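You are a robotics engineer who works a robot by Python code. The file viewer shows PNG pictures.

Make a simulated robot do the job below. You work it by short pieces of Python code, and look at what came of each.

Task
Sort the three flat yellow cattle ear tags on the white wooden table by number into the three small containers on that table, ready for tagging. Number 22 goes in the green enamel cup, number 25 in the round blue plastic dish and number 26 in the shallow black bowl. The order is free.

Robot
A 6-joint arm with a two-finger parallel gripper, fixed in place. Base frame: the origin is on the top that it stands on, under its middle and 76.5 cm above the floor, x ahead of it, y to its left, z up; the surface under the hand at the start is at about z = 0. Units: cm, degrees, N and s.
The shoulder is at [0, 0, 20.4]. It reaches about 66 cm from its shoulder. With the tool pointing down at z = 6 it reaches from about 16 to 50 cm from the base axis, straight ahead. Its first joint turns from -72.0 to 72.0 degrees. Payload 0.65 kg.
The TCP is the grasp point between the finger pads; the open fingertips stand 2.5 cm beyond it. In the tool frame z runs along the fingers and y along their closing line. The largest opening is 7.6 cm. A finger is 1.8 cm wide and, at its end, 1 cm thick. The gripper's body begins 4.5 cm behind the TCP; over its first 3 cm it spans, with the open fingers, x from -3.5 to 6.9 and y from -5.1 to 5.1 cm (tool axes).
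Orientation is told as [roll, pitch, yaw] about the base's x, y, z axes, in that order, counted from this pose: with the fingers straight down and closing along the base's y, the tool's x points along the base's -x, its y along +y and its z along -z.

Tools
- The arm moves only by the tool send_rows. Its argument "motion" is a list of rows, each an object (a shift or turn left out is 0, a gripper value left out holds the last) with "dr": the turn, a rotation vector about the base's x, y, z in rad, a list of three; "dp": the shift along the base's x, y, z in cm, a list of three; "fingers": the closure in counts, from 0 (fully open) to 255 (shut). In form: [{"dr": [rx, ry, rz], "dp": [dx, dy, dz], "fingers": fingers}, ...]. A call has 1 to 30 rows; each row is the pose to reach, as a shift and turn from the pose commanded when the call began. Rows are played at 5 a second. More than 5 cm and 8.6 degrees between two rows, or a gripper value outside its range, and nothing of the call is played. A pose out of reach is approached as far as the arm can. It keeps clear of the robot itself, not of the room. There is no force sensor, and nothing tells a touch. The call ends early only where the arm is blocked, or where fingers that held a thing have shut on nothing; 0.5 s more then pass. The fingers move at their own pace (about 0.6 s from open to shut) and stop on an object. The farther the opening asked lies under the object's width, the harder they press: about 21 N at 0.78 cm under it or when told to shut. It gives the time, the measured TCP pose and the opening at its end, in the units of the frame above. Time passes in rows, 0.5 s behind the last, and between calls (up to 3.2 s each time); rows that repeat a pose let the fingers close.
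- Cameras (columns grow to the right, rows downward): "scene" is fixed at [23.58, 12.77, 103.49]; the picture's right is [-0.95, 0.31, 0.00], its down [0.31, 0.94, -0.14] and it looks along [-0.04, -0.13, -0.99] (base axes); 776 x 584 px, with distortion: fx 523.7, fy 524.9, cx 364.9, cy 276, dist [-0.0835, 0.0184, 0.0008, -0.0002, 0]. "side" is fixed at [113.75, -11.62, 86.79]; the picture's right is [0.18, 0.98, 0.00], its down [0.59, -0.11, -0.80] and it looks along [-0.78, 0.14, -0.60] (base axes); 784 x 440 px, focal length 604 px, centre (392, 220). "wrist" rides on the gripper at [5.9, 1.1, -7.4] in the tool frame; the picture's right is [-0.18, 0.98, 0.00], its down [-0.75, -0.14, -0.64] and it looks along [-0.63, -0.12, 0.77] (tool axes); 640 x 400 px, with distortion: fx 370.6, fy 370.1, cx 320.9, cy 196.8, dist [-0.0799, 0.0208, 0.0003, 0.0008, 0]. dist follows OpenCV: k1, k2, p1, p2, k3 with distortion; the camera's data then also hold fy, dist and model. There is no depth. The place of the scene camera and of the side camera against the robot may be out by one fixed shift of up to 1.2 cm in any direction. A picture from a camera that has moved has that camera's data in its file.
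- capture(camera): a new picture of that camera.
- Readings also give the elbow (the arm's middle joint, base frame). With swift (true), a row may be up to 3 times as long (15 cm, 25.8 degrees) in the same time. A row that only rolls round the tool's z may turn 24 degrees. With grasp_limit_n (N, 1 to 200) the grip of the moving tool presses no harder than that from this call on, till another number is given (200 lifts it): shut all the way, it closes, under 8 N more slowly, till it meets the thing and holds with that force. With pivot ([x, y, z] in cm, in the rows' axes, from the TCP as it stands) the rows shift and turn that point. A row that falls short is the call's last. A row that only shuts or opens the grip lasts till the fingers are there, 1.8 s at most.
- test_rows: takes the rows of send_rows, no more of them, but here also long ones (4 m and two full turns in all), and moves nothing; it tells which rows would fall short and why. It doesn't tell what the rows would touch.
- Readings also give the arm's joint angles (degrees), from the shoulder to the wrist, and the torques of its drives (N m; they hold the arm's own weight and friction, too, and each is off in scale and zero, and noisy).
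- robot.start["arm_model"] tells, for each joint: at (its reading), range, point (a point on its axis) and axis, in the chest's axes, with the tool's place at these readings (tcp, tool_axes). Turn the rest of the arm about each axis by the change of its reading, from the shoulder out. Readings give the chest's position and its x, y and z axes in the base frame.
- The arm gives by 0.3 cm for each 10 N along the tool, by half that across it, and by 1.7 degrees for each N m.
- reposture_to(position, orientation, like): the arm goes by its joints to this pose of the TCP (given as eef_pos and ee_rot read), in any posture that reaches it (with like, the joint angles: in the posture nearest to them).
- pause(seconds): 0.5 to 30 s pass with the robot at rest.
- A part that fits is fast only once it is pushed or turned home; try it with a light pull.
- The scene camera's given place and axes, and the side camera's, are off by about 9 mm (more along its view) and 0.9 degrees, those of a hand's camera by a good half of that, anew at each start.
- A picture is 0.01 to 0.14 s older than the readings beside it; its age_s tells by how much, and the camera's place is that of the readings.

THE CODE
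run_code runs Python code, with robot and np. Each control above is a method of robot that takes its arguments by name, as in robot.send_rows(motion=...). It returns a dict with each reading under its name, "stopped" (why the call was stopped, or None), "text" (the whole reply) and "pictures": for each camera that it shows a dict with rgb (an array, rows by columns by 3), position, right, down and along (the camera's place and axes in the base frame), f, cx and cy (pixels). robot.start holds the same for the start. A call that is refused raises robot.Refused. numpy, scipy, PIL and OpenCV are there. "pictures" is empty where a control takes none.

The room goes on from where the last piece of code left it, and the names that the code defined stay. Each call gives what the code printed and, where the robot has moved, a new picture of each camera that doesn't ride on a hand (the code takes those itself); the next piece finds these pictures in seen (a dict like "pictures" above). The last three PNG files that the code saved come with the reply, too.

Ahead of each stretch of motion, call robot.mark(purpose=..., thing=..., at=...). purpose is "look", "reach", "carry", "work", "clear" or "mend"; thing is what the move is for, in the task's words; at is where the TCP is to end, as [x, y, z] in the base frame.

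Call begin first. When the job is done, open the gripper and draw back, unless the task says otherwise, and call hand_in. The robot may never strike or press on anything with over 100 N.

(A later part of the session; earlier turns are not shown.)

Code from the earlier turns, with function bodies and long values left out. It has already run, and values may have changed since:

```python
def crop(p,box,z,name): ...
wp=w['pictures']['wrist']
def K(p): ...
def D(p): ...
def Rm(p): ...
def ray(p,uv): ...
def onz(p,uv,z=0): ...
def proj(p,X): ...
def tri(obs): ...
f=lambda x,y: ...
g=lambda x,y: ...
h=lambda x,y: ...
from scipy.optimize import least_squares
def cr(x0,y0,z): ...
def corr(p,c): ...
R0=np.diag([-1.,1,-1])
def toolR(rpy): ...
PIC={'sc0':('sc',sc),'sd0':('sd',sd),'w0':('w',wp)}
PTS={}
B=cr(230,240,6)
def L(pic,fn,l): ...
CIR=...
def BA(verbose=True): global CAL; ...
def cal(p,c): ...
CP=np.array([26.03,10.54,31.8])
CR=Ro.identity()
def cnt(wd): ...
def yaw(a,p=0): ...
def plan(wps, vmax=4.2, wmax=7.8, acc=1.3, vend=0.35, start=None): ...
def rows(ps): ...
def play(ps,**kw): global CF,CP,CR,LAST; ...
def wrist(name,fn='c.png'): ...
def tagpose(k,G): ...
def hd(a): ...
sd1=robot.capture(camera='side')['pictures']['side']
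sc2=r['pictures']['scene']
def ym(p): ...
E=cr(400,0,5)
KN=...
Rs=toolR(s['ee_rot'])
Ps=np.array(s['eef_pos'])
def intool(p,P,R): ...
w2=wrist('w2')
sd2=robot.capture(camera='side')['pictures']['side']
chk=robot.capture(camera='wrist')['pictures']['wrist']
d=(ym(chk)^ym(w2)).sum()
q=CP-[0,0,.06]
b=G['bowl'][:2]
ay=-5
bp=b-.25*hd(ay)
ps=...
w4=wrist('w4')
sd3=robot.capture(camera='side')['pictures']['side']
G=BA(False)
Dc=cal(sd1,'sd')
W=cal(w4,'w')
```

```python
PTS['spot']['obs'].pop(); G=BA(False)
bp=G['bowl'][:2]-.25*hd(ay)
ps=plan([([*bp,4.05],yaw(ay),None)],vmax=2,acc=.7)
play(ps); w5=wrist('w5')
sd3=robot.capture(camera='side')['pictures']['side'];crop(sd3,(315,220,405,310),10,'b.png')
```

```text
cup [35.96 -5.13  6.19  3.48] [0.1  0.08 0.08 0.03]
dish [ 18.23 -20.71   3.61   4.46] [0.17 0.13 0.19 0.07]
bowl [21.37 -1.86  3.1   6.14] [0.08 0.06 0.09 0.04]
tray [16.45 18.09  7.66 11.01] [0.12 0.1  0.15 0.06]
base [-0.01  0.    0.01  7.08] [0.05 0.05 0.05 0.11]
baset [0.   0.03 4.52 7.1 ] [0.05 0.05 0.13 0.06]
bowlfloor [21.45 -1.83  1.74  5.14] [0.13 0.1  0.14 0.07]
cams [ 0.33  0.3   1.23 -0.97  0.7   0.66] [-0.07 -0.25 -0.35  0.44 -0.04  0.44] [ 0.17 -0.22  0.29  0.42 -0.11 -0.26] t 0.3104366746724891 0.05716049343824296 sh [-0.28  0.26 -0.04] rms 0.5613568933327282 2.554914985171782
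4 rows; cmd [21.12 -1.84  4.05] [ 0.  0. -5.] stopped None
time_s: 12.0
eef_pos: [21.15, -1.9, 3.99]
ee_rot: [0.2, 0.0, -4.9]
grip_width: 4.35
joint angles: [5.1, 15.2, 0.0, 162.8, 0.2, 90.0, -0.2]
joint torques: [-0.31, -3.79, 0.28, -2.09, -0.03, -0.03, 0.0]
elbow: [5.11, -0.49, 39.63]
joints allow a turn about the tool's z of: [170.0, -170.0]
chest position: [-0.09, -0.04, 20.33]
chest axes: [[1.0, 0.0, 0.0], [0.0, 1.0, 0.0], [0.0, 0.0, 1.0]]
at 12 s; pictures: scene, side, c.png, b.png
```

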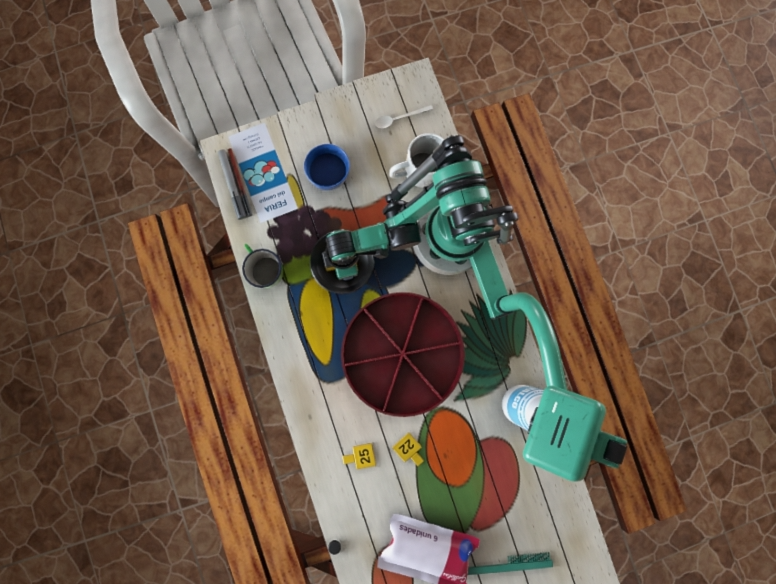

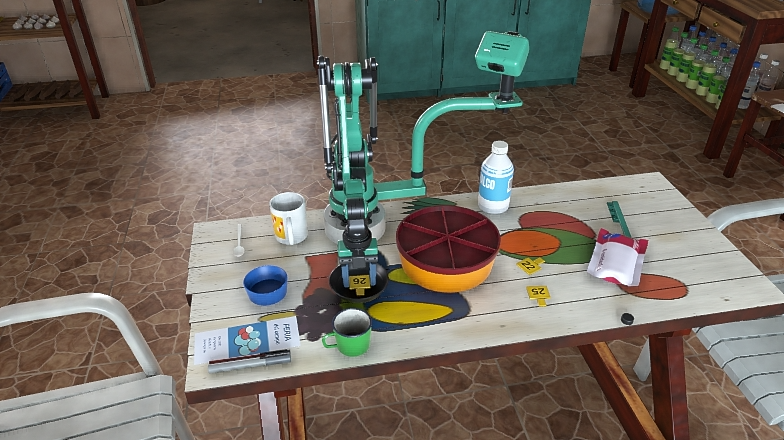

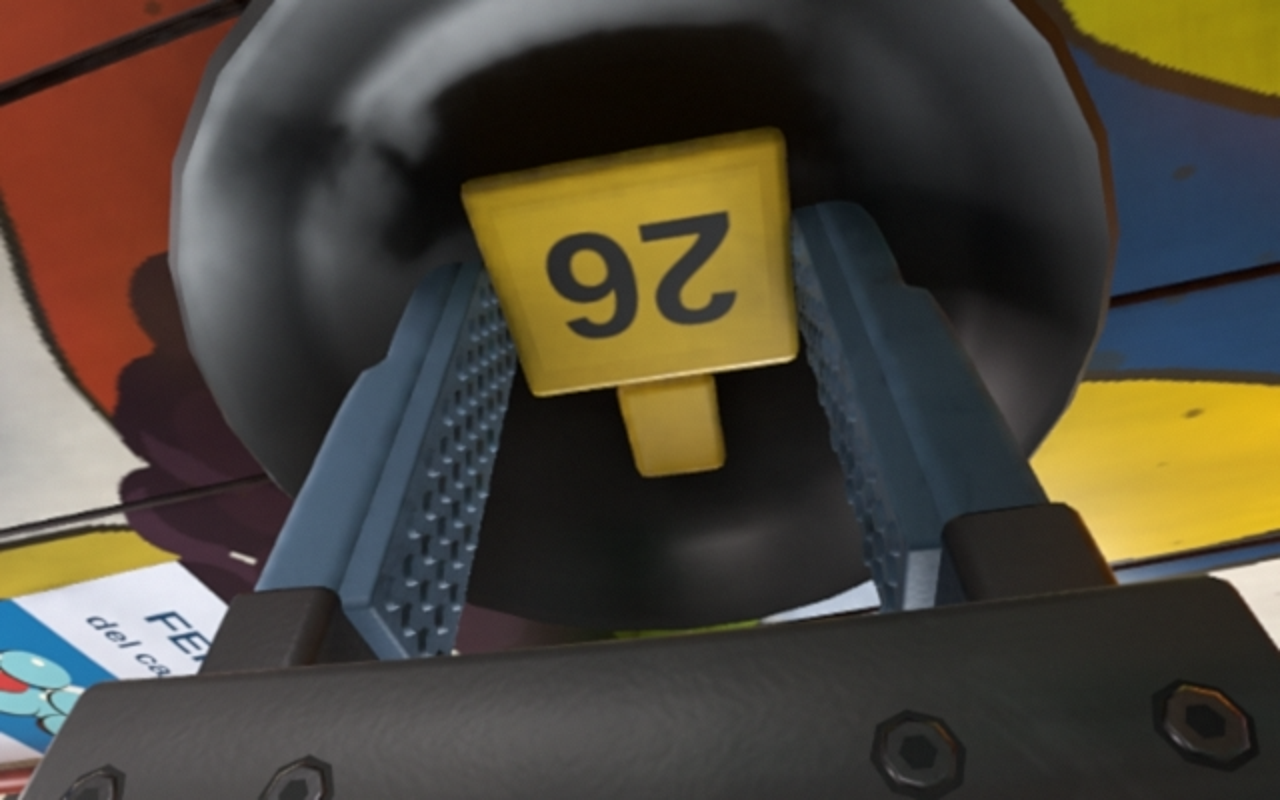

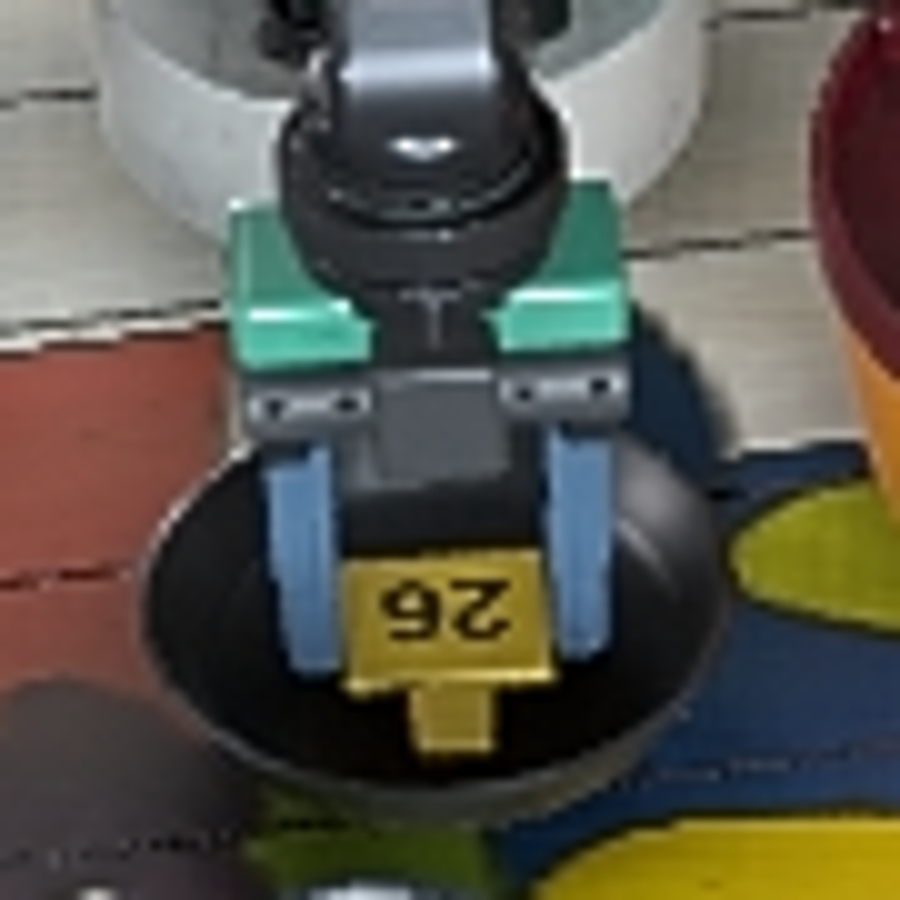

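```python
q=np.array([*bp,3.7])+[.1,0,0]
ps=[(q,CR,255)]
print(robot.test_rows(motion=rows(ps))['text'])
play(ps)
robot.mark(purpose='clear',thing='ear tag 26',at=[float(q[0]),float(q[1]),3.7])
play([(q,CR,cnt(5.3))]*2); w6=wrist('w6')
```

```text
every row is in reach
1 rows; cmd [21.22 -1.84  3.7 ] [ 0.  0. -5.] stopped None
time_s: 12.5
eef_pos: [21.26, -1.9, 3.7]
ee_rot: [0.2, 0.0, -4.9]
grip_width: 4.35
joint angles: [5.2, 16.9, 0.0, 164.2, 0.2, 90.0, -0.3]
joint torques: [-0.37, -4.13, 0.25, -1.83, 0.0, -0.05, 0.01]
elbow: [5.92, -0.63, 39.21]
joints allow a turn about the tool's z of: [170.0, -170.0]
chest position: [-0.09, -0.04, 20.33]
chest axes: [[1.0, 0.0, 0.0], [0.0, 1.0, 0.0], [0.0, 0.0, 1.0]]
2 rows; cmd [21.22 -1.84  3.7 ] [ 0.  0. -5.] stopped None
time_s: 13.5
eef_pos: [21.26, -1.9, 3.71]
ee_rot: [0.2, 0.0, -4.9]
grip_width: 5.24
joint angles: [5.2, 16.9, 0.0, 164.1, 0.2, 90.0, -0.3]
joint torques: [-0.49, -3.77, 0.21, -1.94, 0.02, -0.04, 0.01]
elbow: [5.92, -0.63, 39.21]
joints allow a turn about the tool's z of: [170.0, -170.0]
chest position: [-0.09, -0.04, 20.33]
chest axes: [[1.0, 0.0, 0.0], [0.0, 1.0, 0.0], [0.0, 0.0, 1.0]]
at 14 s; pictures: scene, side, c.png
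```

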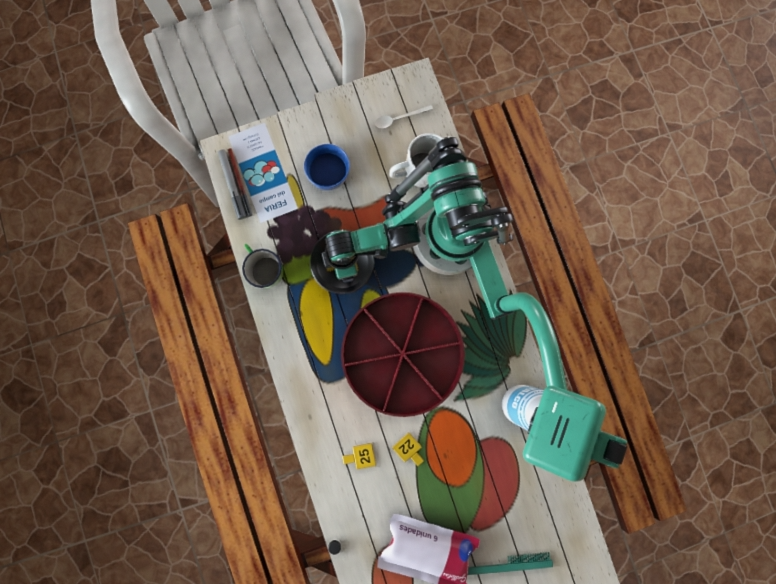

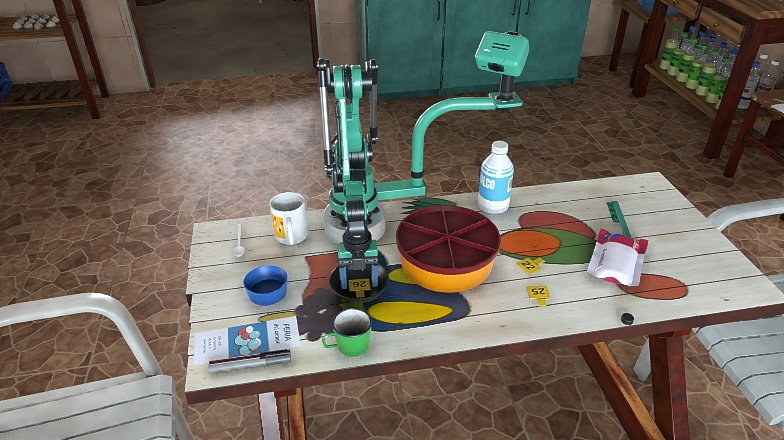

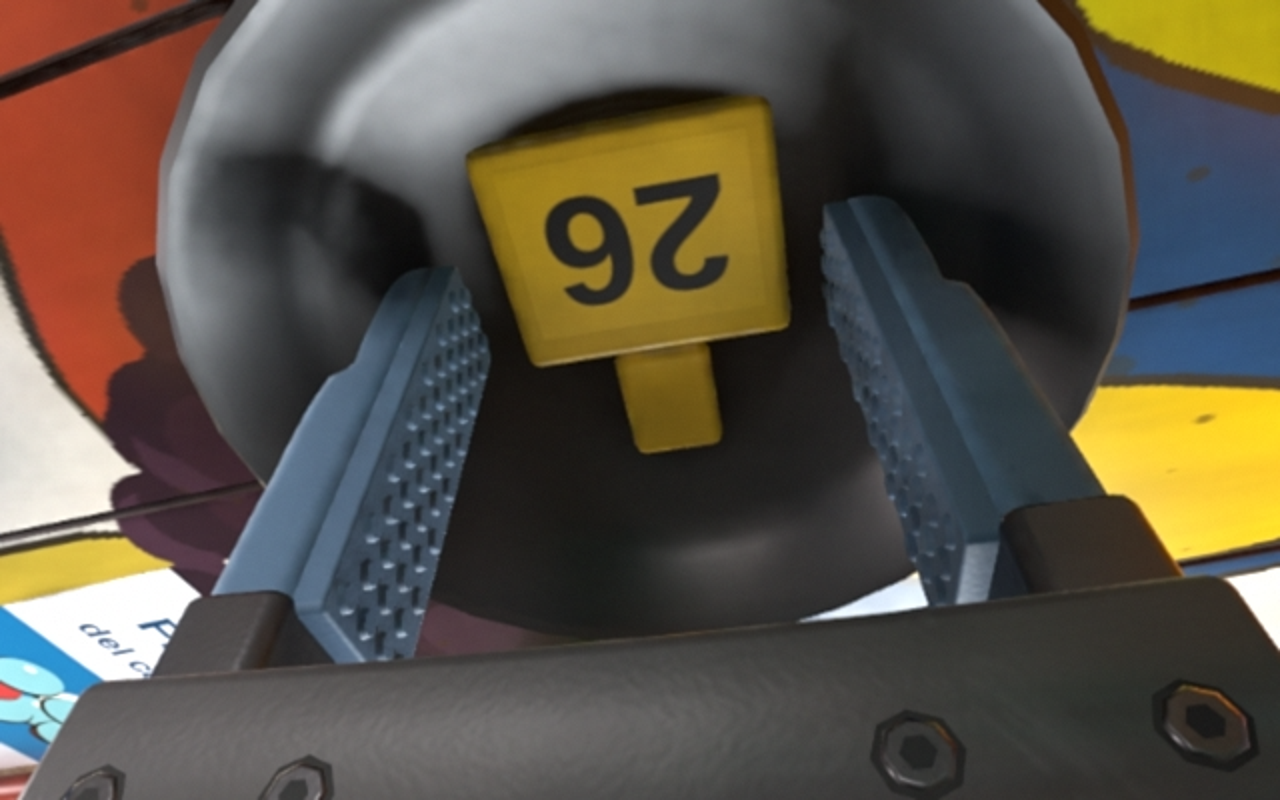

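```python
def box(x0,x1,y0,y1,z0,z1,st=.45):
    gx=[np.linspace(a,b,max(2,int(abs(b-a)/st)+1)) for a,b in((x0,x1),(y0,y1),(z0,z1))]
    return np.array(np.meshgrid(*gx)).reshape(3,-1).T
def hand(wd):
    o=[box(-2,2,-4.3,4.3,-8,-4.5),box(-3.5,0,-1.4,1.4,-7.5,-4.5),box(-2.9,2.9,-2.9,2.9,-18,-8),box(4.7,8.3,-.4,2.7,-10.6,-6.8)]
    for s_ in(-1,1): o+=[box(-.9,.9,s_*wd/2,s_*(wd/2+1),0,2.5,.25),box(-.9,.9,s_*wd/2,s_*(wd/2+1.3),-5,0,.25)]
    return np.vstack(o)
def clear(ps,names=('tray','cup','bowl','dish'),wd=None,extra=None):
    out={}
    for n in names:
        c=G[n];m=9e9
        for p,r,f_ in ps:
            X=hand(wd or 7.63*(1-f_/255))
            if extra is not None: X=np.vstack([X,extra])
            X=X@(r.as_matrix()@R0).T+p
            m=min(m,np.hypot(np.linalg.norm(X[:,:2]-c[:2],axis=1)-c[3],np.maximum(X[:,2]-c[2],0)).min())
        out[n]=round(float(m),2)
    return out
pc,a,*_=tagpose(25,G); print(tagpose(25,G)); gp=pc+.7*hd(a)
ps=plan([([21.7,-1.4,8.5],yaw(-5),cnt(5.3)),([30,15,13],yaw(-7),cnt(6)),([gp[0],gp[1]-1.6,9],yaw(a),None),([*gp,5.2],yaw(a),None)])
print(clear(ps),robot.test_rows(motion=rows(ps))['text'])
robot.mark(purpose='reach',thing='ear tag 25',at=[*map(float,gp),2.55])
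play(ps); w7=wrist('w7')
print(proj(cal(w7,'w'),[G[f'25_{i}'] for i in range(6)])*2+.5)
```

```text
(array([29.26, 34.24]), np.float64(-8.62009179505634), np.float64(-7.787423699500428), np.float64(4.036005252372573), [np.float64(3.6641911137940695), np.float64(4.446404310119621), np.float64(3.6998399457347952), np.float64(4.277453851719148)])
{'tray': 2.25, 'cup': 8.33, 'bowl': 2.33, 'dish': 10.71} every row is in reach
15 rows; cmd [29.96 34.13  5.2 ] [ 0.    0.   -8.62] stopped None
time_s: 16.8
eef_pos: [29.96, 34.13, 5.21]
ee_rot: [0.1, -0.2, -8.4]
grip_width: 5.94
joint angles: [-48.9, 59.9, 0.0, 115.6, -0.1, 89.8, 57.3]
joint torques: [-0.65, -9.51, 0.14, -3.92, 0.02, -0.11, 0.04]
elbow: [11.52, 12.95, 30.55]
joints allow a turn about the tool's z of: [110.0, -230.0]
chest position: [-0.09, -0.04, 20.33]
chest axes: [[1.0, 0.0, 0.0], [0.0, 1.0, 0.0], [0.0, 0.0, 1.0]]
[[535.44 299.11]
 [470.35 110.81]
 [746.14  59.2 ]
 [761.12 265.91]
 [630.31 378.56]
 [705.33 367.43]]
at 17 s; pictures: scene, side, c.png
```

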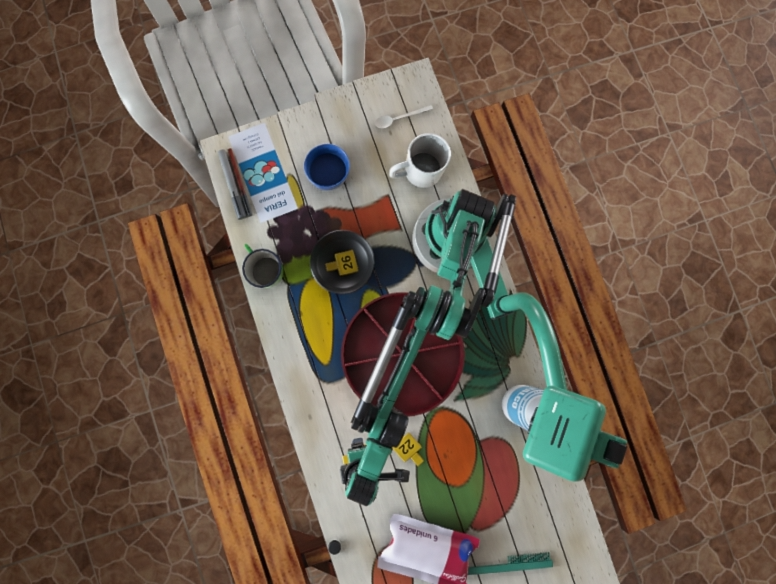

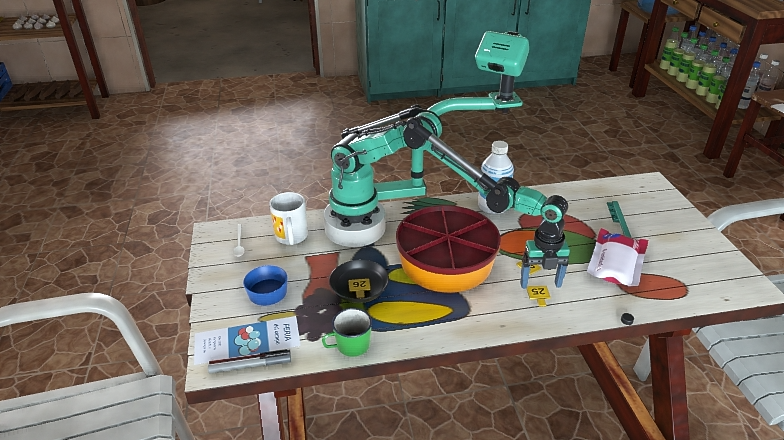

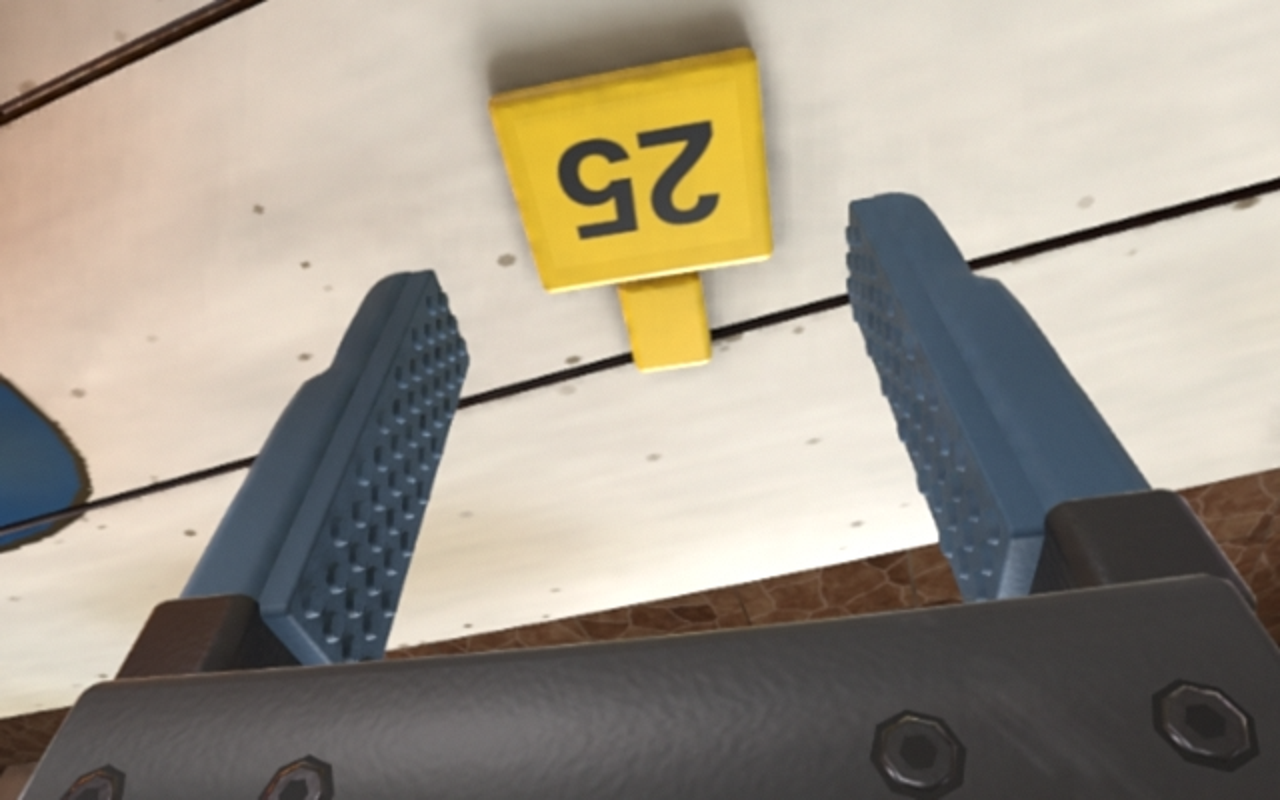

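```python
chk=robot.capture(camera='wrist')['pictures']['wrist']; d=(ym(chk)^ym(w7)).sum(); print(d); assert d<700
Rt=toolR(LAST['ee_rot']);Pt=np.array(LAST['eef_pos'])
WT=intool(cal(w7,'w'),Pt,Rt)
held=np.array([onz(WT,h(*u),2.27) for u in [(461,190),(786,129),(799,360),(532,398),(726,468),(641,478)]]);print(held,held[:4].mean(0))
W=cal(w7,'w'); g2={f'25_{i}':onz(W,h(*u),.32) for i,u in enumerate([(545,294),(490,102),(755,51),(773,257),(637,373),(712,362)])}
pc,a,*rest=tagpose(25,g2);print(pc,a,rest)
gp=pc+.7*hd(a)-held[:4,1].mean()*hd(a+90)
ps=plan([([*gp,2.53],yaw(a),None)],vmax=2,acc=.8)
play(ps)
w8=wrist('w8','b.png')
play([(CP,CR,255)]*3,grasp_limit_n=12); w9=wrist('w9')
```

```text
168
[[ 2.31 -1.92  2.27]
 [ 2.35  2.43  2.27]
 [-1.38  2.39  2.27]
 [-1.39 -1.97  2.27]
 [-3.58  0.99  2.27]
 [-3.56 -0.55  2.27]] [0.47 0.23 2.27]
[29.2  34.49] -8.585150801981184 [np.float64(-8.90633111149495), np.float64(4.015467201471932), [np.float64(3.6623398845373973), np.float64(4.232319442312364), np.float64(3.6517394392880487), np.float64(4.295689435983582)]]
4 rows; cmd [29.85 34.15  2.53] [ 0.    0.   -8.59] stopped None
time_s: 17.9
eef_pos: [29.81, 34.11, 2.54]
ee_rot: [0.2, -0.2, -8.4]
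grip_width: 5.94
joint angles: [-48.9, 63.8, 0.0, 120.2, -0.1, 89.8, 57.3]
joint torques: [-0.44, -8.84, 0.21, -4.13, 0.01, -0.04, 0.0]
elbow: [11.69, 13.75, 29.28]
joints allow a turn about the tool's z of: [110.0, -230.0]
chest position: [-0.09, -0.04, 20.33]
chest axes: [[1.0, 0.0, 0.0], [0.0, 1.0, 0.0], [0.0, 0.0, 1.0]]
3 rows; cmd [29.85 34.15  2.53] [ 0.    0.   -8.59] stopped None
time_s: 19.5
eef_pos: [29.81, 34.11, 2.55]
ee_rot: [0.2, -0.2, -8.4]
grip_width: 4.34
joint angles: [-48.9, 63.8, 0.0, 120.2, -0.1, 89.8, 57.3]
joint torques: [-0.51, -9.24, 0.22, -3.93, 0.01, -0.05, 0.0]
elbow: [11.69, 13.75, 29.28]
joints allow a turn about the tool's z of: [110.0, -230.0]
chest position: [-0.09, -0.04, 20.33]
chest axes: [[1.0, 0.0, 0.0], [0.0, 1.0, 0.0], [0.0, 0.0, 1.0]]
at 20 s; pictures: scene, side, b.png, c.png
```

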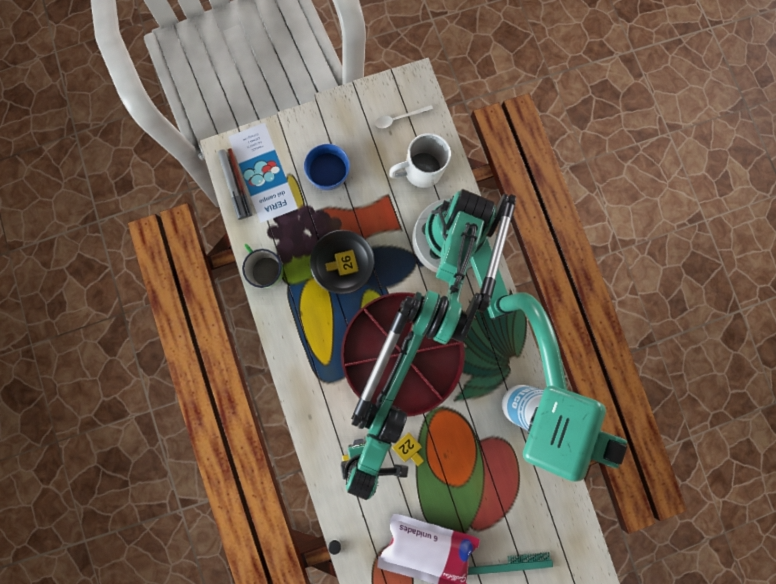

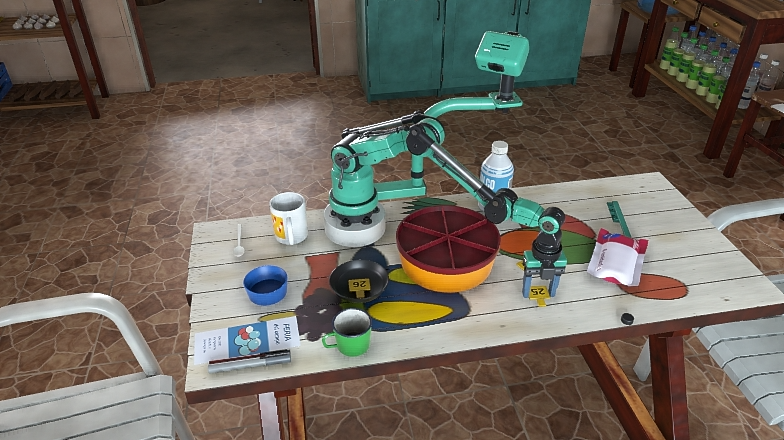

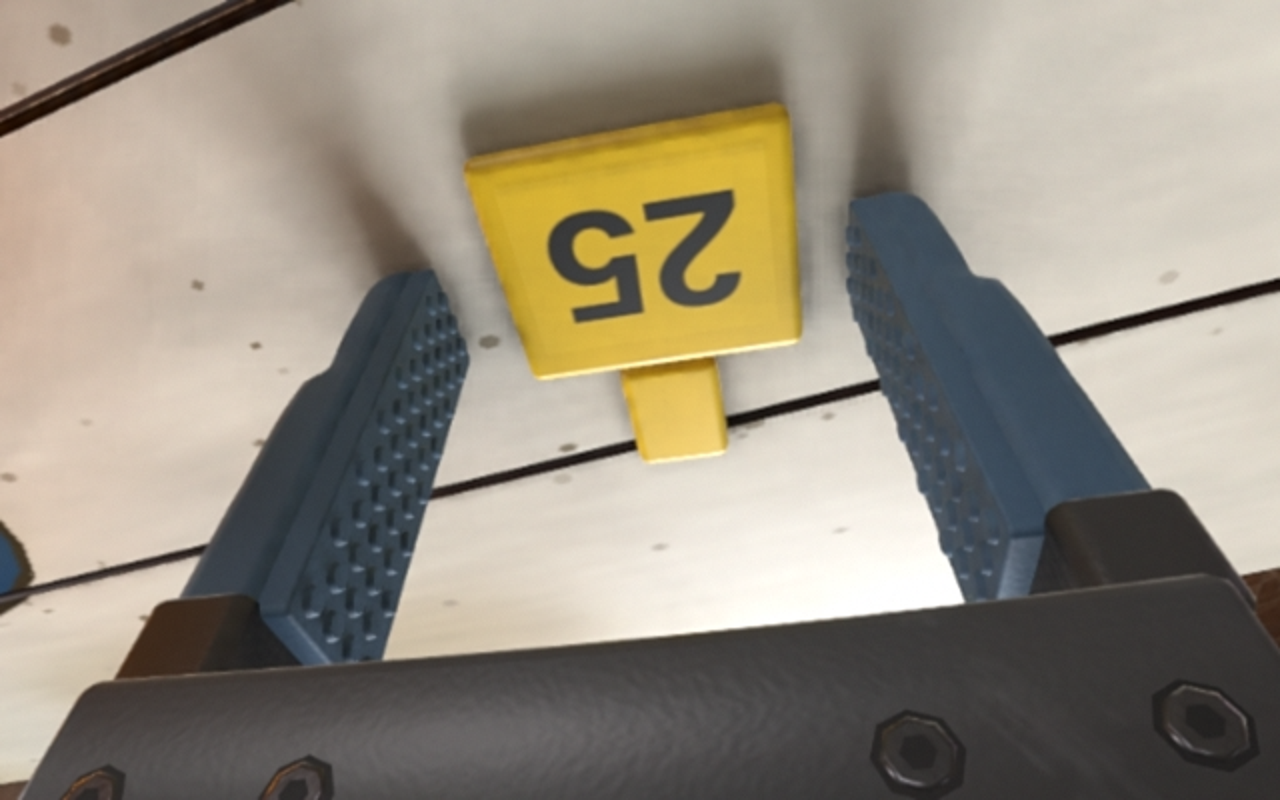

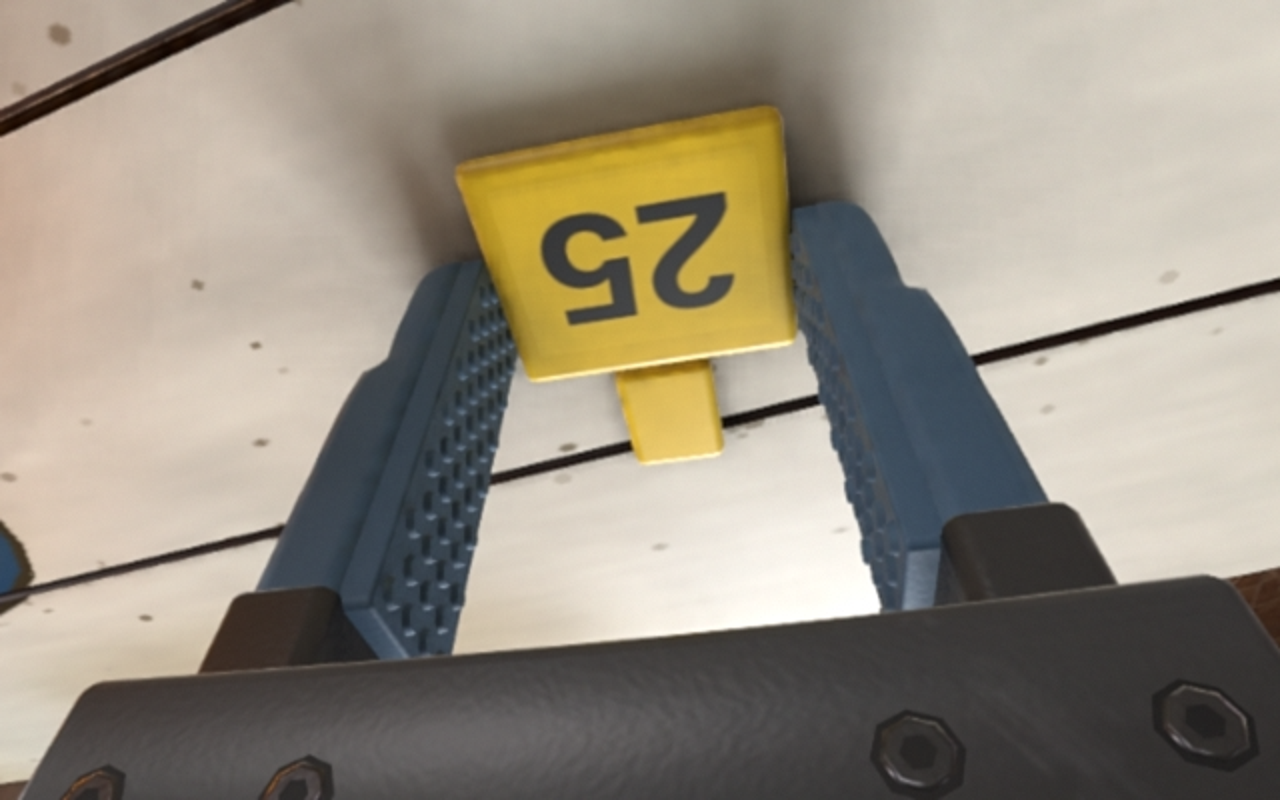

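```python
WT0=intool(w7,Pt,Rt)
for i,u in enumerate([(545,294),(489,101),(755,49),(773,257),(637,373),(712,362)]): PTS[f'25_{i}']['obs'].append(('w7',h(*u)))
for i,u in enumerate([(534,381),(463,168),(788,107),(802,341),(644,464),(727,454)]): PTS[f'25_{i}']['obs'].append(('w8',h(*u)))
PTS['stain2']['obs']+=[('w7',h(506,260)),('w8',h(489,342))]
PTS['stain5']=dict(z=0,obs=[('w7',h(258,209)),('w8',h(198,285)),('w2',h(806,134))])
PTS['stain6']=dict(z=0,obs=[('w7',h(573,359)),('w8',h(569,447)),('w1c',E(730,567))])
PTS['stain7']=dict(z=0,obs=[('w7',h(1085,202)),('w8',h(1169,277))])
PTS['stain4']['obs'].append(('w7',h(189,533)))
PTS['stain8']=dict(z=0,obs=[('w4',h(1126,320)),('w5',h(1193,413))])
CIR['bowl']['obs']+=L('w5',h,[(245,12),(190,120),(169,250),(200,370),(270,478),(560,624),(680,630),(800,606),(1050,432),(1100,335),(1117,230),(1098,100)])
HELD=[(461,190),(786,129),(799,360),(532,398),(455,170),(780,109),(798,343),(528,383)]
def BA(verbose=False):
    pn=list(PTS);cn=list(CIR)
    used=sorted({a for d in list(PTS.values())+list(CIR.values()) for a,_ in d['obs']}|{k[0] for k in KN})
    wn=[a for a in used if a[0]=='w']
    x0=list(CAL)
    for n in pn: x0+=list(G[n] if n in G else onz(cal(PIC[PTS[n]['obs'][0][0]][1],PIC[PTS[n]['obs'][0][0]][0]),PTS[n]['obs'][0][1]))
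    for n in cn: x0+=list(G[n] if n in G else CIR[n]['x0'])
    j0=len(x0); x0+=[0]*(6*len(wn))
    def cams(x):
        C={'sc':x[0:6],'sd':x[6:12],'w':x[12:18]};P={}
        for k in used:
            c,p=PIC[k]
            if c=='w': j=j0+6*wn.index(k); P[k]=corr(p,C[c]+x[j:j+6])
            else: P[k]=corr(p,C[c]);P[k]['position']=P[k]['position']+x[19:22]
        return C,P
    def res(x):
        C,P=cams(x);t=x[18];sh=x[19:22]
        sg=np.array([.5,.5,.8,.55,.55,.55])
        r=list(C['sc']/sg)+list(C['sd']/sg)+list(C['w']/sg/.6)+[(t-.35)/.2]+list(sh/.5)+list(x[j0:]/np.tile([.08]*3+[.12]*3,len(wn)))
        q=corr(WT0,C['w']); r.append(np.mean([onz(q,h(*u),2.22)[1] for u in HELD])/.03)
        i=22
        for n in pn:
            X=x[i:i+3];i+=3;d=PTS[n]
            if d['z'] is not None: r.append((X[2]-(t if d['z']=='t' else d['z']))/.03)
            for a,uv in d['obs']: r+=list((proj(P[a],X)[0]-uv)/(1 if a[0]=='w' else .6))
        for a,uv,X,s_ in KN:
            if a[0]!='w': r+=list((proj(P[a],X)[0]-uv)/s_)
            else: r+=list((proj(corr(PIC[a][1],C['w']),X)[0]-uv)/s_)
        for n in cn:
            c=x[i:i+4];i+=4;d=CIR[n]
            for j,v in enumerate(d.get('fix',[])):
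                if v is not None: r.append((c[j]-v)/.05)
            for a,uv in d['obs']:
                X=onz(P[a],uv,c[2]); r.append((np.linalg.norm(X[:2]-c[:2])-c[3])/(.06 if a[0]=='w' else .15))
        return np.array(r)
    o=least_squares(res,np.array(x0,float),loss='soft_l1',max_nfev=25)
    x=o.x; sdv=np.sqrt(np.diag(np.linalg.pinv(o.jac.T@o.jac)))
    out={};i=22
    for n in pn: out[n]=x[i:i+3];i+=3
    for n in cn: out[n]=x[i:i+4];print(n,x[i:i+4],sdv[i:i+4]);i+=4
    print('cams',x[:6],x[6:12],x[12:18],'t',x[18],sdv[18],'rms',np.sqrt(np.mean(o.fun**2)),np.abs(o.fun).max())
    global CAL; CAL=x[:22].copy()
    return out
G=BA()
dp_=G['dish'][:2]; ay=-45
ps=plan([([30,33.7,7.5],yaw(-9),None),([30.3,14,13.5],yaw(-20),None),([dp_[0]+1.3,dp_[1]+2.2,11.8],yaw(ay+1),None),([*dp_,7.5],yaw(ay),None)])
print(clear(ps,wd=4.35),robot.test_rows(motion=rows(ps))['text'])
robot.mark(purpose='carry',thing='ear tag 25 to the round blue plastic dish',at=[*map(float,dp_),3.4])
play(ps); w10=wrist('w10')
sd3=robot.capture(camera='side')['pictures']['side'];crop(sd3,(220,225,310,315),10,'b.png');crop(sc2,(297,137,357,197),14,'a.png')
```

```text
Traceback (most recent call last):
  File "code18", line 54
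SyntaxError: name 'CAL' is used prior to global declaration
at 20 s; pictures: none, as the robot has not moved
```

```python
WT0=intool(w7,Pt,Rt)
for i,u in enumerate([(545,294),(489,101),(755,49),(773,257),(637,373),(712,362)]): PTS[f'25_{i}']['obs'].append(('w7',h(*u)))
for i,u in enumerate([(534,381),(463,168),(788,107),(802,341),(644,464),(727,454)]): PTS[f'25_{i}']['obs'].append(('w8',h(*u)))
PTS['stain2']['obs']+=[('w7',h(506,260)),('w8',h(489,342))]
PTS['stain5']=dict(z=0,obs=[('w7',h(258,209)),('w8',h(198,285)),('w2',h(806,134))])
PTS['stain6']=dict(z=0,obs=[('w7',h(573,359)),('w8',h(569,447)),('w1c',E(730,567))])
PTS['stain7']=dict(z=0,obs=[('w7',h(1085,202)),('w8',h(1169,277))])
PTS['stain4']['obs'].append(('w7',h(189,533)))
PTS['stain8']=dict(z=0,obs=[('w4',h(1126,320)),('w5',h(1193,413))])
CIR['bowl']['obs']+=L('w5',h,[(245,12),(190,120),(169,250),(200,370),(270,478),(560,624),(680,630),(800,606),(1050,432),(1100,335),(1117,230),(1098,100)])
HELD=[(461,190),(786,129),(799,360),(532,398),(455,170),(780,109),(798,343),(528,383)]
def BA(verbose=False):
    global CAL
    pn=list(PTS);cn=list(CIR)
    used=sorted({a for d in list(PTS.values())+list(CIR.values()) for a,_ in d['obs']}|{k[0] for k in KN})
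    wn=[a for a in used if a[0]=='w']
    x0=list(CAL)
    for n in pn: x0+=list(G[n] if n in G else onz(cal(PIC[PTS[n]['obs'][0][0]][1],PIC[PTS[n]['obs'][0][0]][0]),PTS[n]['obs'][0][1]))
    for n in cn: x0+=list(G[n] if n in G else CIR[n]['x0'])
    j0=len(x0); x0+=[0]*(6*len(wn))
    def cams(x):
        C={'sc':x[0:6],'sd':x[6:12],'w':x[12:18]};P={}
        for k in used:
            c,p=PIC[k]
            if c=='w': j=j0+6*wn.index(k); P[k]=corr(p,C[c]+x[j:j+6])
            else: P[k]=corr(p,C[c]);P[k]['position']=P[k]['position']+x[19:22]
        return C,P
    def res(x):
        C,P=cams(x);t=x[18];sh=x[19:22]
        sg=np.array([.5,.5,.8,.55,.55,.55])
        r=list(C['sc']/sg)+list(C['sd']/sg)+list(C['w']/sg/.6)+[(t-.35)/.2]+list(sh/.5)+list(x[j0:]/np.tile([.08]*3+[.12]*3,len(wn)))
        q=corr(WT0,C['w']); r.append(np.mean([onz(q,h(*u),2.22)[1] for u in HELD])/.03)
        i=22
        for n in pn:
            X=x[i:i+3];i+=3;d=PTS[n]
            if d['z'] is not None: r.append((X[2]-(t if d['z']=='t' else d['z']))/.03)
            for a,uv in d['obs']: r+=list((proj(P[a],X)[0]-uv)/(1 if a[0]=='w' else .6))
        for a,uv,X,s_ in KN:
            if a[0]!='w': r+=list((proj(P[a],X)[0]-uv)/s_)
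            else: r+=list((proj(corr(PIC[a][1],C['w']),X)[0]-uv)/s_)
        for n in cn:
            c=x[i:i+4];i+=4;d=CIR[n]
            for j,v in enumerate(d.get('fix',[])):
                if v is not None: r.append((c[j]-v)/.05)
            for a,uv in d['obs']:
                X=onz(P[a],uv,c[2]); r.append((np.linalg.norm(X[:2]-c[:2])-c[3])/(.06 if a[0]=='w' else .15))
        return np.array(r)
    o=least_squares(res,np.array(x0,float),loss='soft_l1',max_nfev=12)
    x=o.x; sdv=np.sqrt(np.diag(np.linalg.pinv(o.jac.T@o.jac)))
    out={};i=22
    for n in pn: out[n]=x[i:i+3];i+=3
    for n in cn: out[n]=x[i:i+4];print(n,x[i:i+4],sdv[i:i+4]);i+=4
    print('cams',x[:6],x[6:12],x[12:18],'t',x[18],sdv[18],'rms',np.sqrt(np.mean(o.fun**2)),np.abs(o.fun).max())
    CAL=x[:22].copy()
    return out
G=BA()
dp_=G['dish'][:2]; ay=-45
assert np.linalg.norm(dp_-[18.3,-20.7])<.6
ps=plan([([30,33.7,7.5],yaw(-9),None),([30.3,14,13.5],yaw(-20),None),([dp_[0]+1.3,dp_[1]+2.2,11.8],yaw(ay+1),None),([*dp_,7.5],yaw(ay),None)])
cl=clear(ps,wd=4.35);print(cl,robot.test_rows(motion=rows(ps))['text']); assert cl['tray']>2
robot.mark(purpose='carry',thing='ear tag 25 to the round blue plastic dish',at=[*map(float,dp_),3.4])
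play(ps); w10=wrist('w10')
sd3=robot.capture(camera='side')['pictures']['side'];crop(sd3,(220,225,310,315),10,'b.png');crop(sc2,(297,137,357,197),14,'a.png')
```

```text
cup [35.98 -5.25  6.17  3.48] [0.11 0.08 0.08 0.02]
dish [ 18.23 -20.81   3.64   4.47] [0.18 0.13 0.19 0.07]
bowl [21.44 -2.04  3.18  6.1 ] [0.1  0.06 0.08 0.03]
tray [16.49 18.04  7.65 11.03] [0.13 0.1  0.14 0.06]
base [-0.01 -0.    0.01  7.09] [0.05 0.05 0.05 0.11]
baset [0.   0.01 4.53 7.12] [0.05 0.05 0.14 0.06]
bowlfloor [21.48 -1.97  1.76  5.14] [0.13 0.09 0.13 0.06]
cams [ 0.32  0.22  1.14 -1.04  0.73  0.72] [-0.14 -0.23 -0.46  0.43  0.03  0.52] [-0.02 -0.19  0.32  0.31 -0.07 -0.15] t 0.2836397268377931 0.033200887116408395 rms 0.4952923202276414 2.4465733927894817
{'tray': 2.6, 'cup': 6.47, 'bowl': 7.2, 'dish': 1.79} every row is in reach
20 rows; cmd [ 18.23 -20.81   7.5 ] [  0.   0. -45.] stopped None
time_s: 23.9
eef_pos: [18.28, -20.79, 7.53]
ee_rot: [0.0, -0.3, -45.0]
grip_width: 4.34
joint angles: [48.8, 15.1, 0.0, 141.5, 0.0, 89.8, -3.9]
joint torques: [-0.99, -5.13, 0.27, -2.82, -0.05, -0.07, 0.05]
elbow: [3.35, -3.99, 39.7]
joints allow a turn about the tool's z of: [170.0, -160.0]
chest position: [-0.09, -0.04, 20.33]
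chest axes: [[1.0, 0.0, 0.0], [0.0, 1.0, 0.0], [0.0, 0.0, 1.0]]
at 24 s; pictures: scene, side, c.png, b.png, a.png
```

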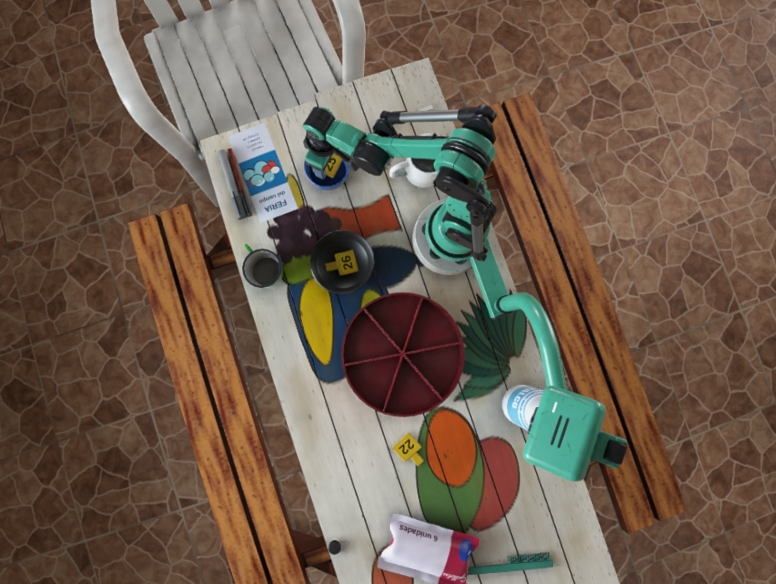

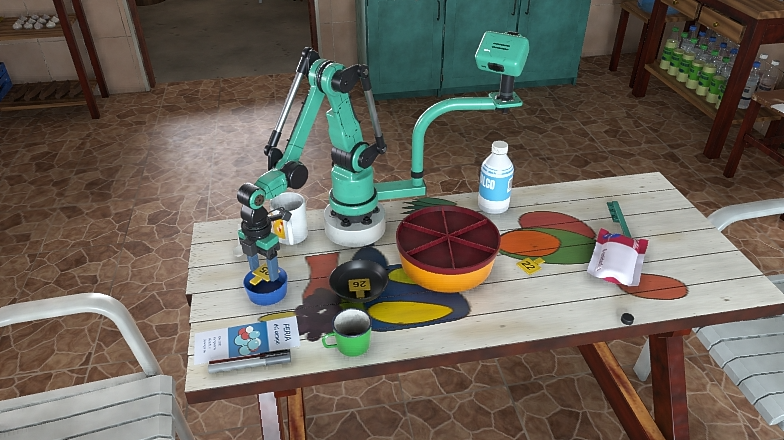

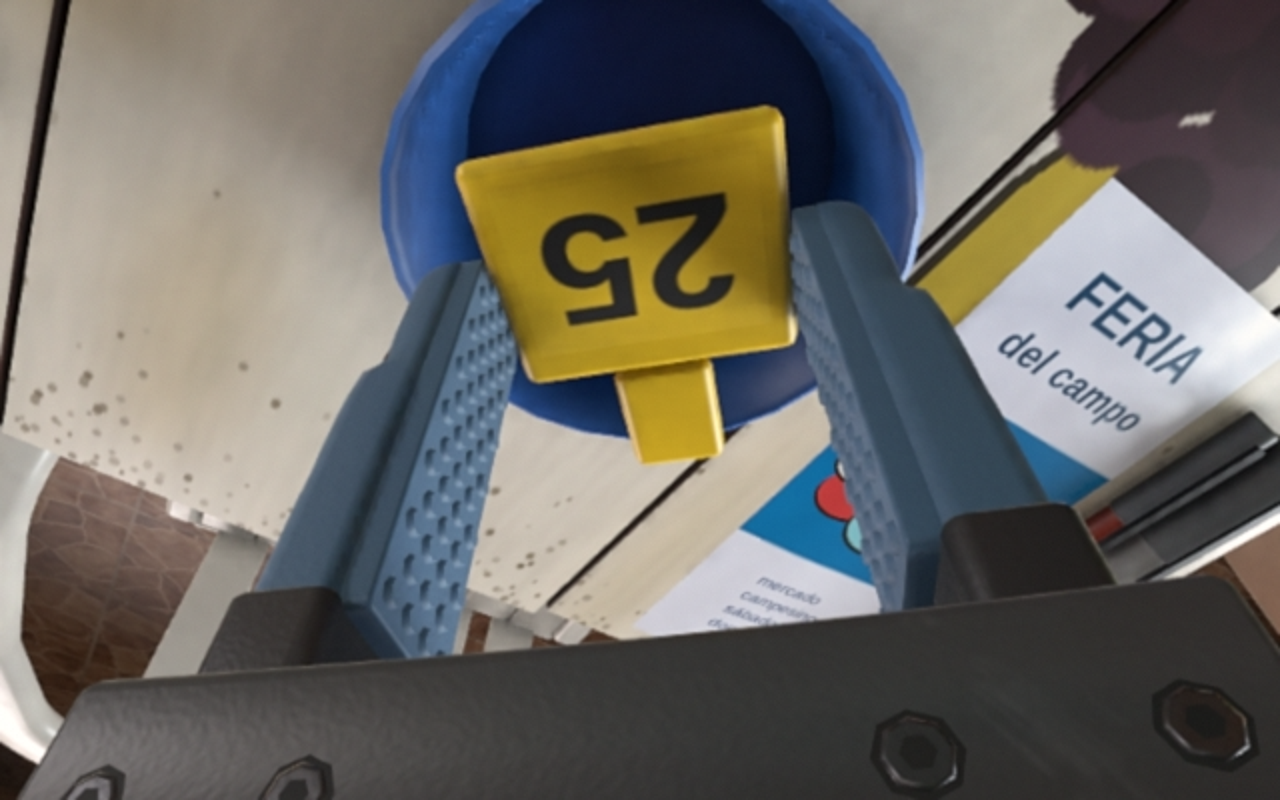

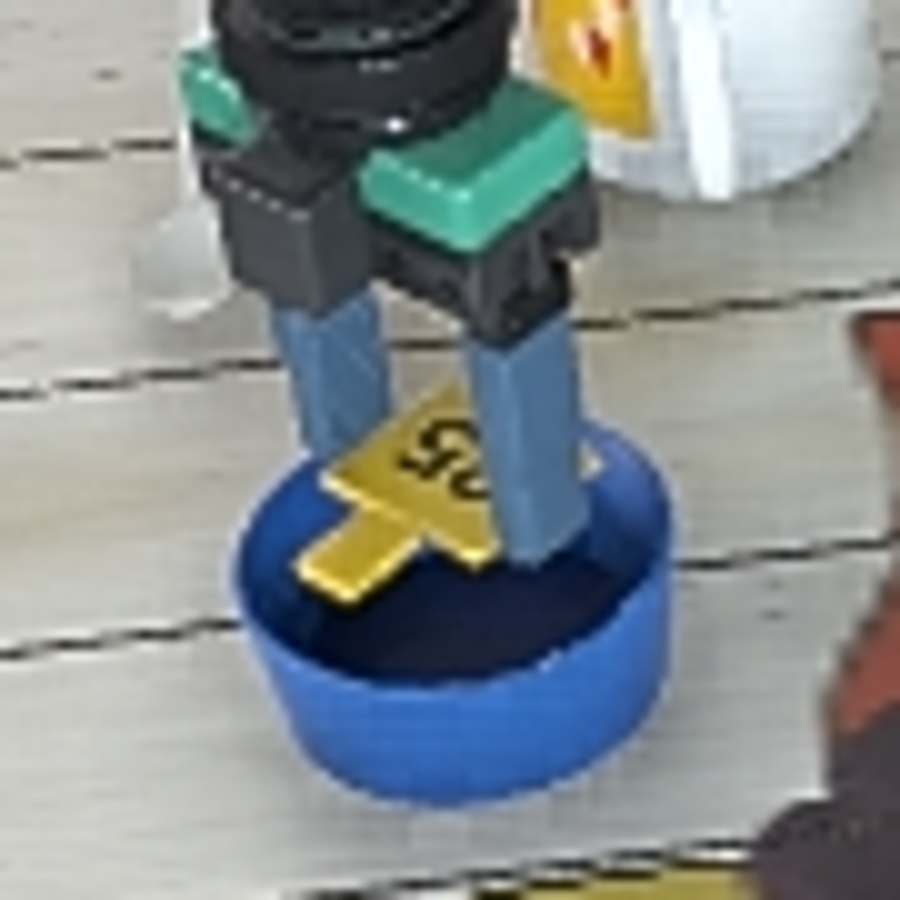

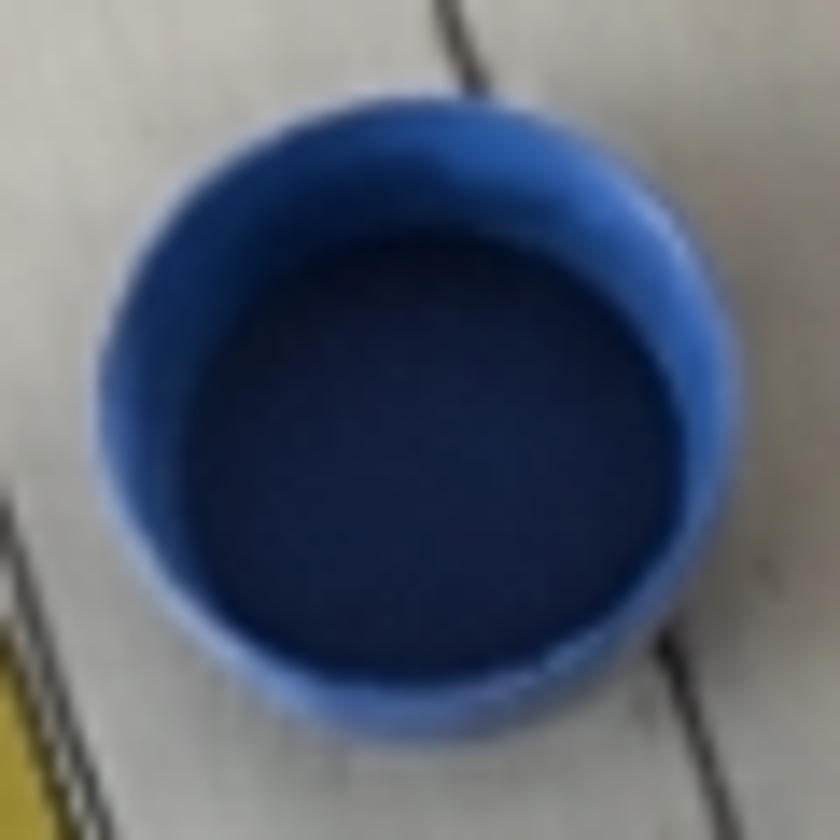

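```python
Q=cr(297,137,14);Q2=cr(220,225,10)
CIR['dish']['obs']=L('sc1',Q,[(420,90),(97,400),(745,380),(185,185),(650,180)])+L('sd0',B,[(220,151),(80,252),(200,322),(345,222)])+L('w10',h,[(470,5),(420,58),(388,135),(380,210),(398,285),(540,418),(600,436),(760,418),(805,395),(915,265),(924,175),(905,100),(872,45),(835,8)])
CIR['dishfloor']=dict(x0=[18.2,-20.8,.4,3.6],obs=L('sc1',Q,[(435,228),(180,480),(686,460),(260,295),(615,300)])+L('sd0',B,[(225,236),(160,252),(290,246)])+L('w10',h,[(535,5),(490,58),(468,130),(775,12),(815,65),(835,140),(830,190)]))
CIR['dishbot']=dict(x0=[18.2,-20.8,0,4],fix=[None,None,0,None],obs=L('sd1',Q2,[(310,745),(370,792),(450,807),(550,785),(630,730),(668,660)])+L('sc1',Q,[(420,745),(330,728),(540,712)]))
PTS['spot']['obs'].append(('w10',h(1197,119)));PTS['fl2']['obs'].append(('w10',h(1113,178)))
G=BA()
Rt=toolR(LAST['ee_rot']);Pt=np.array(LAST['eef_pos']);WT=intool(cal(w10,'w'),Pt,Rt)
held=np.array([onz(WT,h(*u),2.22) for u in HELD[4:]+[(723,454),(640,465)]]);print(held)
def fitc(P,uvs,z):
    X=np.array([onz(P,u,z)[:2] for u in uvs]); s_=np.linalg.lstsq(np.c_[2*X,np.ones(len(X))],(X**2).sum(1),rcond=None)[0]; return s_[:2],np.sqrt(s_[2]+s_[:2]@s_[:2])
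for n in('dish','dishfloor'): print(n,fitc(cal(w10,'w'),[u for a_,u in CIR[n]['obs'] if a_=='w10'],G[n][2]))
```

```text
cup [36.   -5.24  6.2   3.48] [0.1  0.08 0.08 0.02]
dish [ 18.2  -20.79   3.58   4.53] [0.1  0.1  0.14 0.06]
bowl [21.46 -2.03  3.2   6.1 ] [0.08 0.06 0.08 0.03]
tray [16.5  18.04  7.65 11.03] [0.13 0.1  0.14 0.06]
base [-0.01 -0.    0.01  7.09] [0.05 0.05 0.05 0.11]
baset [0.   0.02 4.52 7.12] [0.05 0.05 0.13 0.06]
bowlfloor [21.5  -1.96  1.77  5.14] [0.12 0.09 0.13 0.06]
dishfloor [ 18.26 -20.84   0.27   3.75] [0.1  0.1  0.16 0.06]
dishbot [ 18.34 -20.84  -0.     3.84] [0.22 0.11 0.05 0.13]
cams [ 0.32  0.2   1.15 -1.07  0.72  0.72] [-0.14 -0.23 -0.45  0.44  0.05  0.51] [-0.04 -0.18  0.29  0.34  0.06 -0.24] t 0.2867900055998315 0.03309676407593063 rms 2.824510364500343 51.61430017880633
[[ 2.38 -2.27  2.22]
 [ 2.42  1.96  2.22]
 [-1.21  1.99  2.22]
 [-1.24 -2.29  2.22]
 [-3.36  0.6   2.22]
 [-3.37 -0.86  2.22]]
dish (array([ 18.28, -20.9 ]), np.float64(4.424378641698705))
dishfloor (array([ 18.35, -20.97]), np.float64(3.6828072698012218))
at 24 s; pictures: none, as the robot has not moved
```

```python
PTS['spot']['obs'].pop()
print(WT0['position'],intool(w10,Pt,Rt)['position'],intool(wp,Ps,Rs)['position'])
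WT0['position']=np.array([5.9,1.1,-7.4])
G=BA()
W=cal(w10,'w')
Rc=Rm(w10)@Rm(WT0).T; Pc=w10['position']-Rc@WT0['position']; print('tcp by camera',Pc)
WT=corr(WT0,CAL[12:18])
held=np.array([onz(WT,h(*u),2.22) for u in HELD[4:]+[(723,454),(640,465)]]);print(held)
for n in('dish','dishfloor'):
    c,r_=fitc(W,[u for a_,u in CIR[n]['obs'] if a_=='w10'],G[n][2]); print(n,c,r_,c-Pc[:2])
```

```text
[ 6.    1.1  -7.44] [ 5.75  0.89 -7.34] [ 5.81  0.94 -7.56]
cup [36.01 -5.29  6.19  3.48] [0.1  0.07 0.08 0.02]
dish [ 18.22 -20.92   3.58   4.44] [0.1  0.08 0.11 0.05]
bowl [21.44 -2.07  3.21  6.11] [0.08 0.05 0.08 0.03]
tray [16.49 18.02  7.65 11.03] [0.13 0.09 0.14 0.06]
base [-0.01 -0.01  0.01  7.1 ] [0.05 0.05 0.05 0.1 ]
baset [-0.    0.    4.52  7.12] [0.05 0.04 0.12 0.06]
bowlfloor [21.5  -2.    1.76  5.16] [0.12 0.09 0.13 0.06]
dishfloor [ 18.27 -20.97   0.32   3.68] [0.1  0.09 0.14 0.05]
dishbot [ 18.4  -20.87   0.     3.81] [0.21 0.11 0.05 0.12]
cams [ 0.32  0.19  1.13 -1.08  0.73  0.7 ] [-0.16 -0.23 -0.5   0.43  0.05  0.51] [-0.04 -0.18  0.28  0.31 -0.04 -0.22] t 0.2840896433125648 0.03296794493637942 rms 0.5493342616233501 3.78340768142877
tcp by camera [ 18.24 -21.03   7.46]
[[ 2.51 -2.1   2.22]
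 [ 2.54  2.16  2.22]
 [-1.13  2.19  2.22]
 [-1.15 -2.13  2.22]
 [-3.3   0.78  2.22]
 [-3.3  -0.7   2.22]]
dish [ 18.27 -20.92] 4.427928875494247 [0.03 0.12]
dishfloor [ 18.32 -20.97] 3.670028721519148 [0.08 0.07]
at 24 s; pictures: none, as the robot has not moved
```

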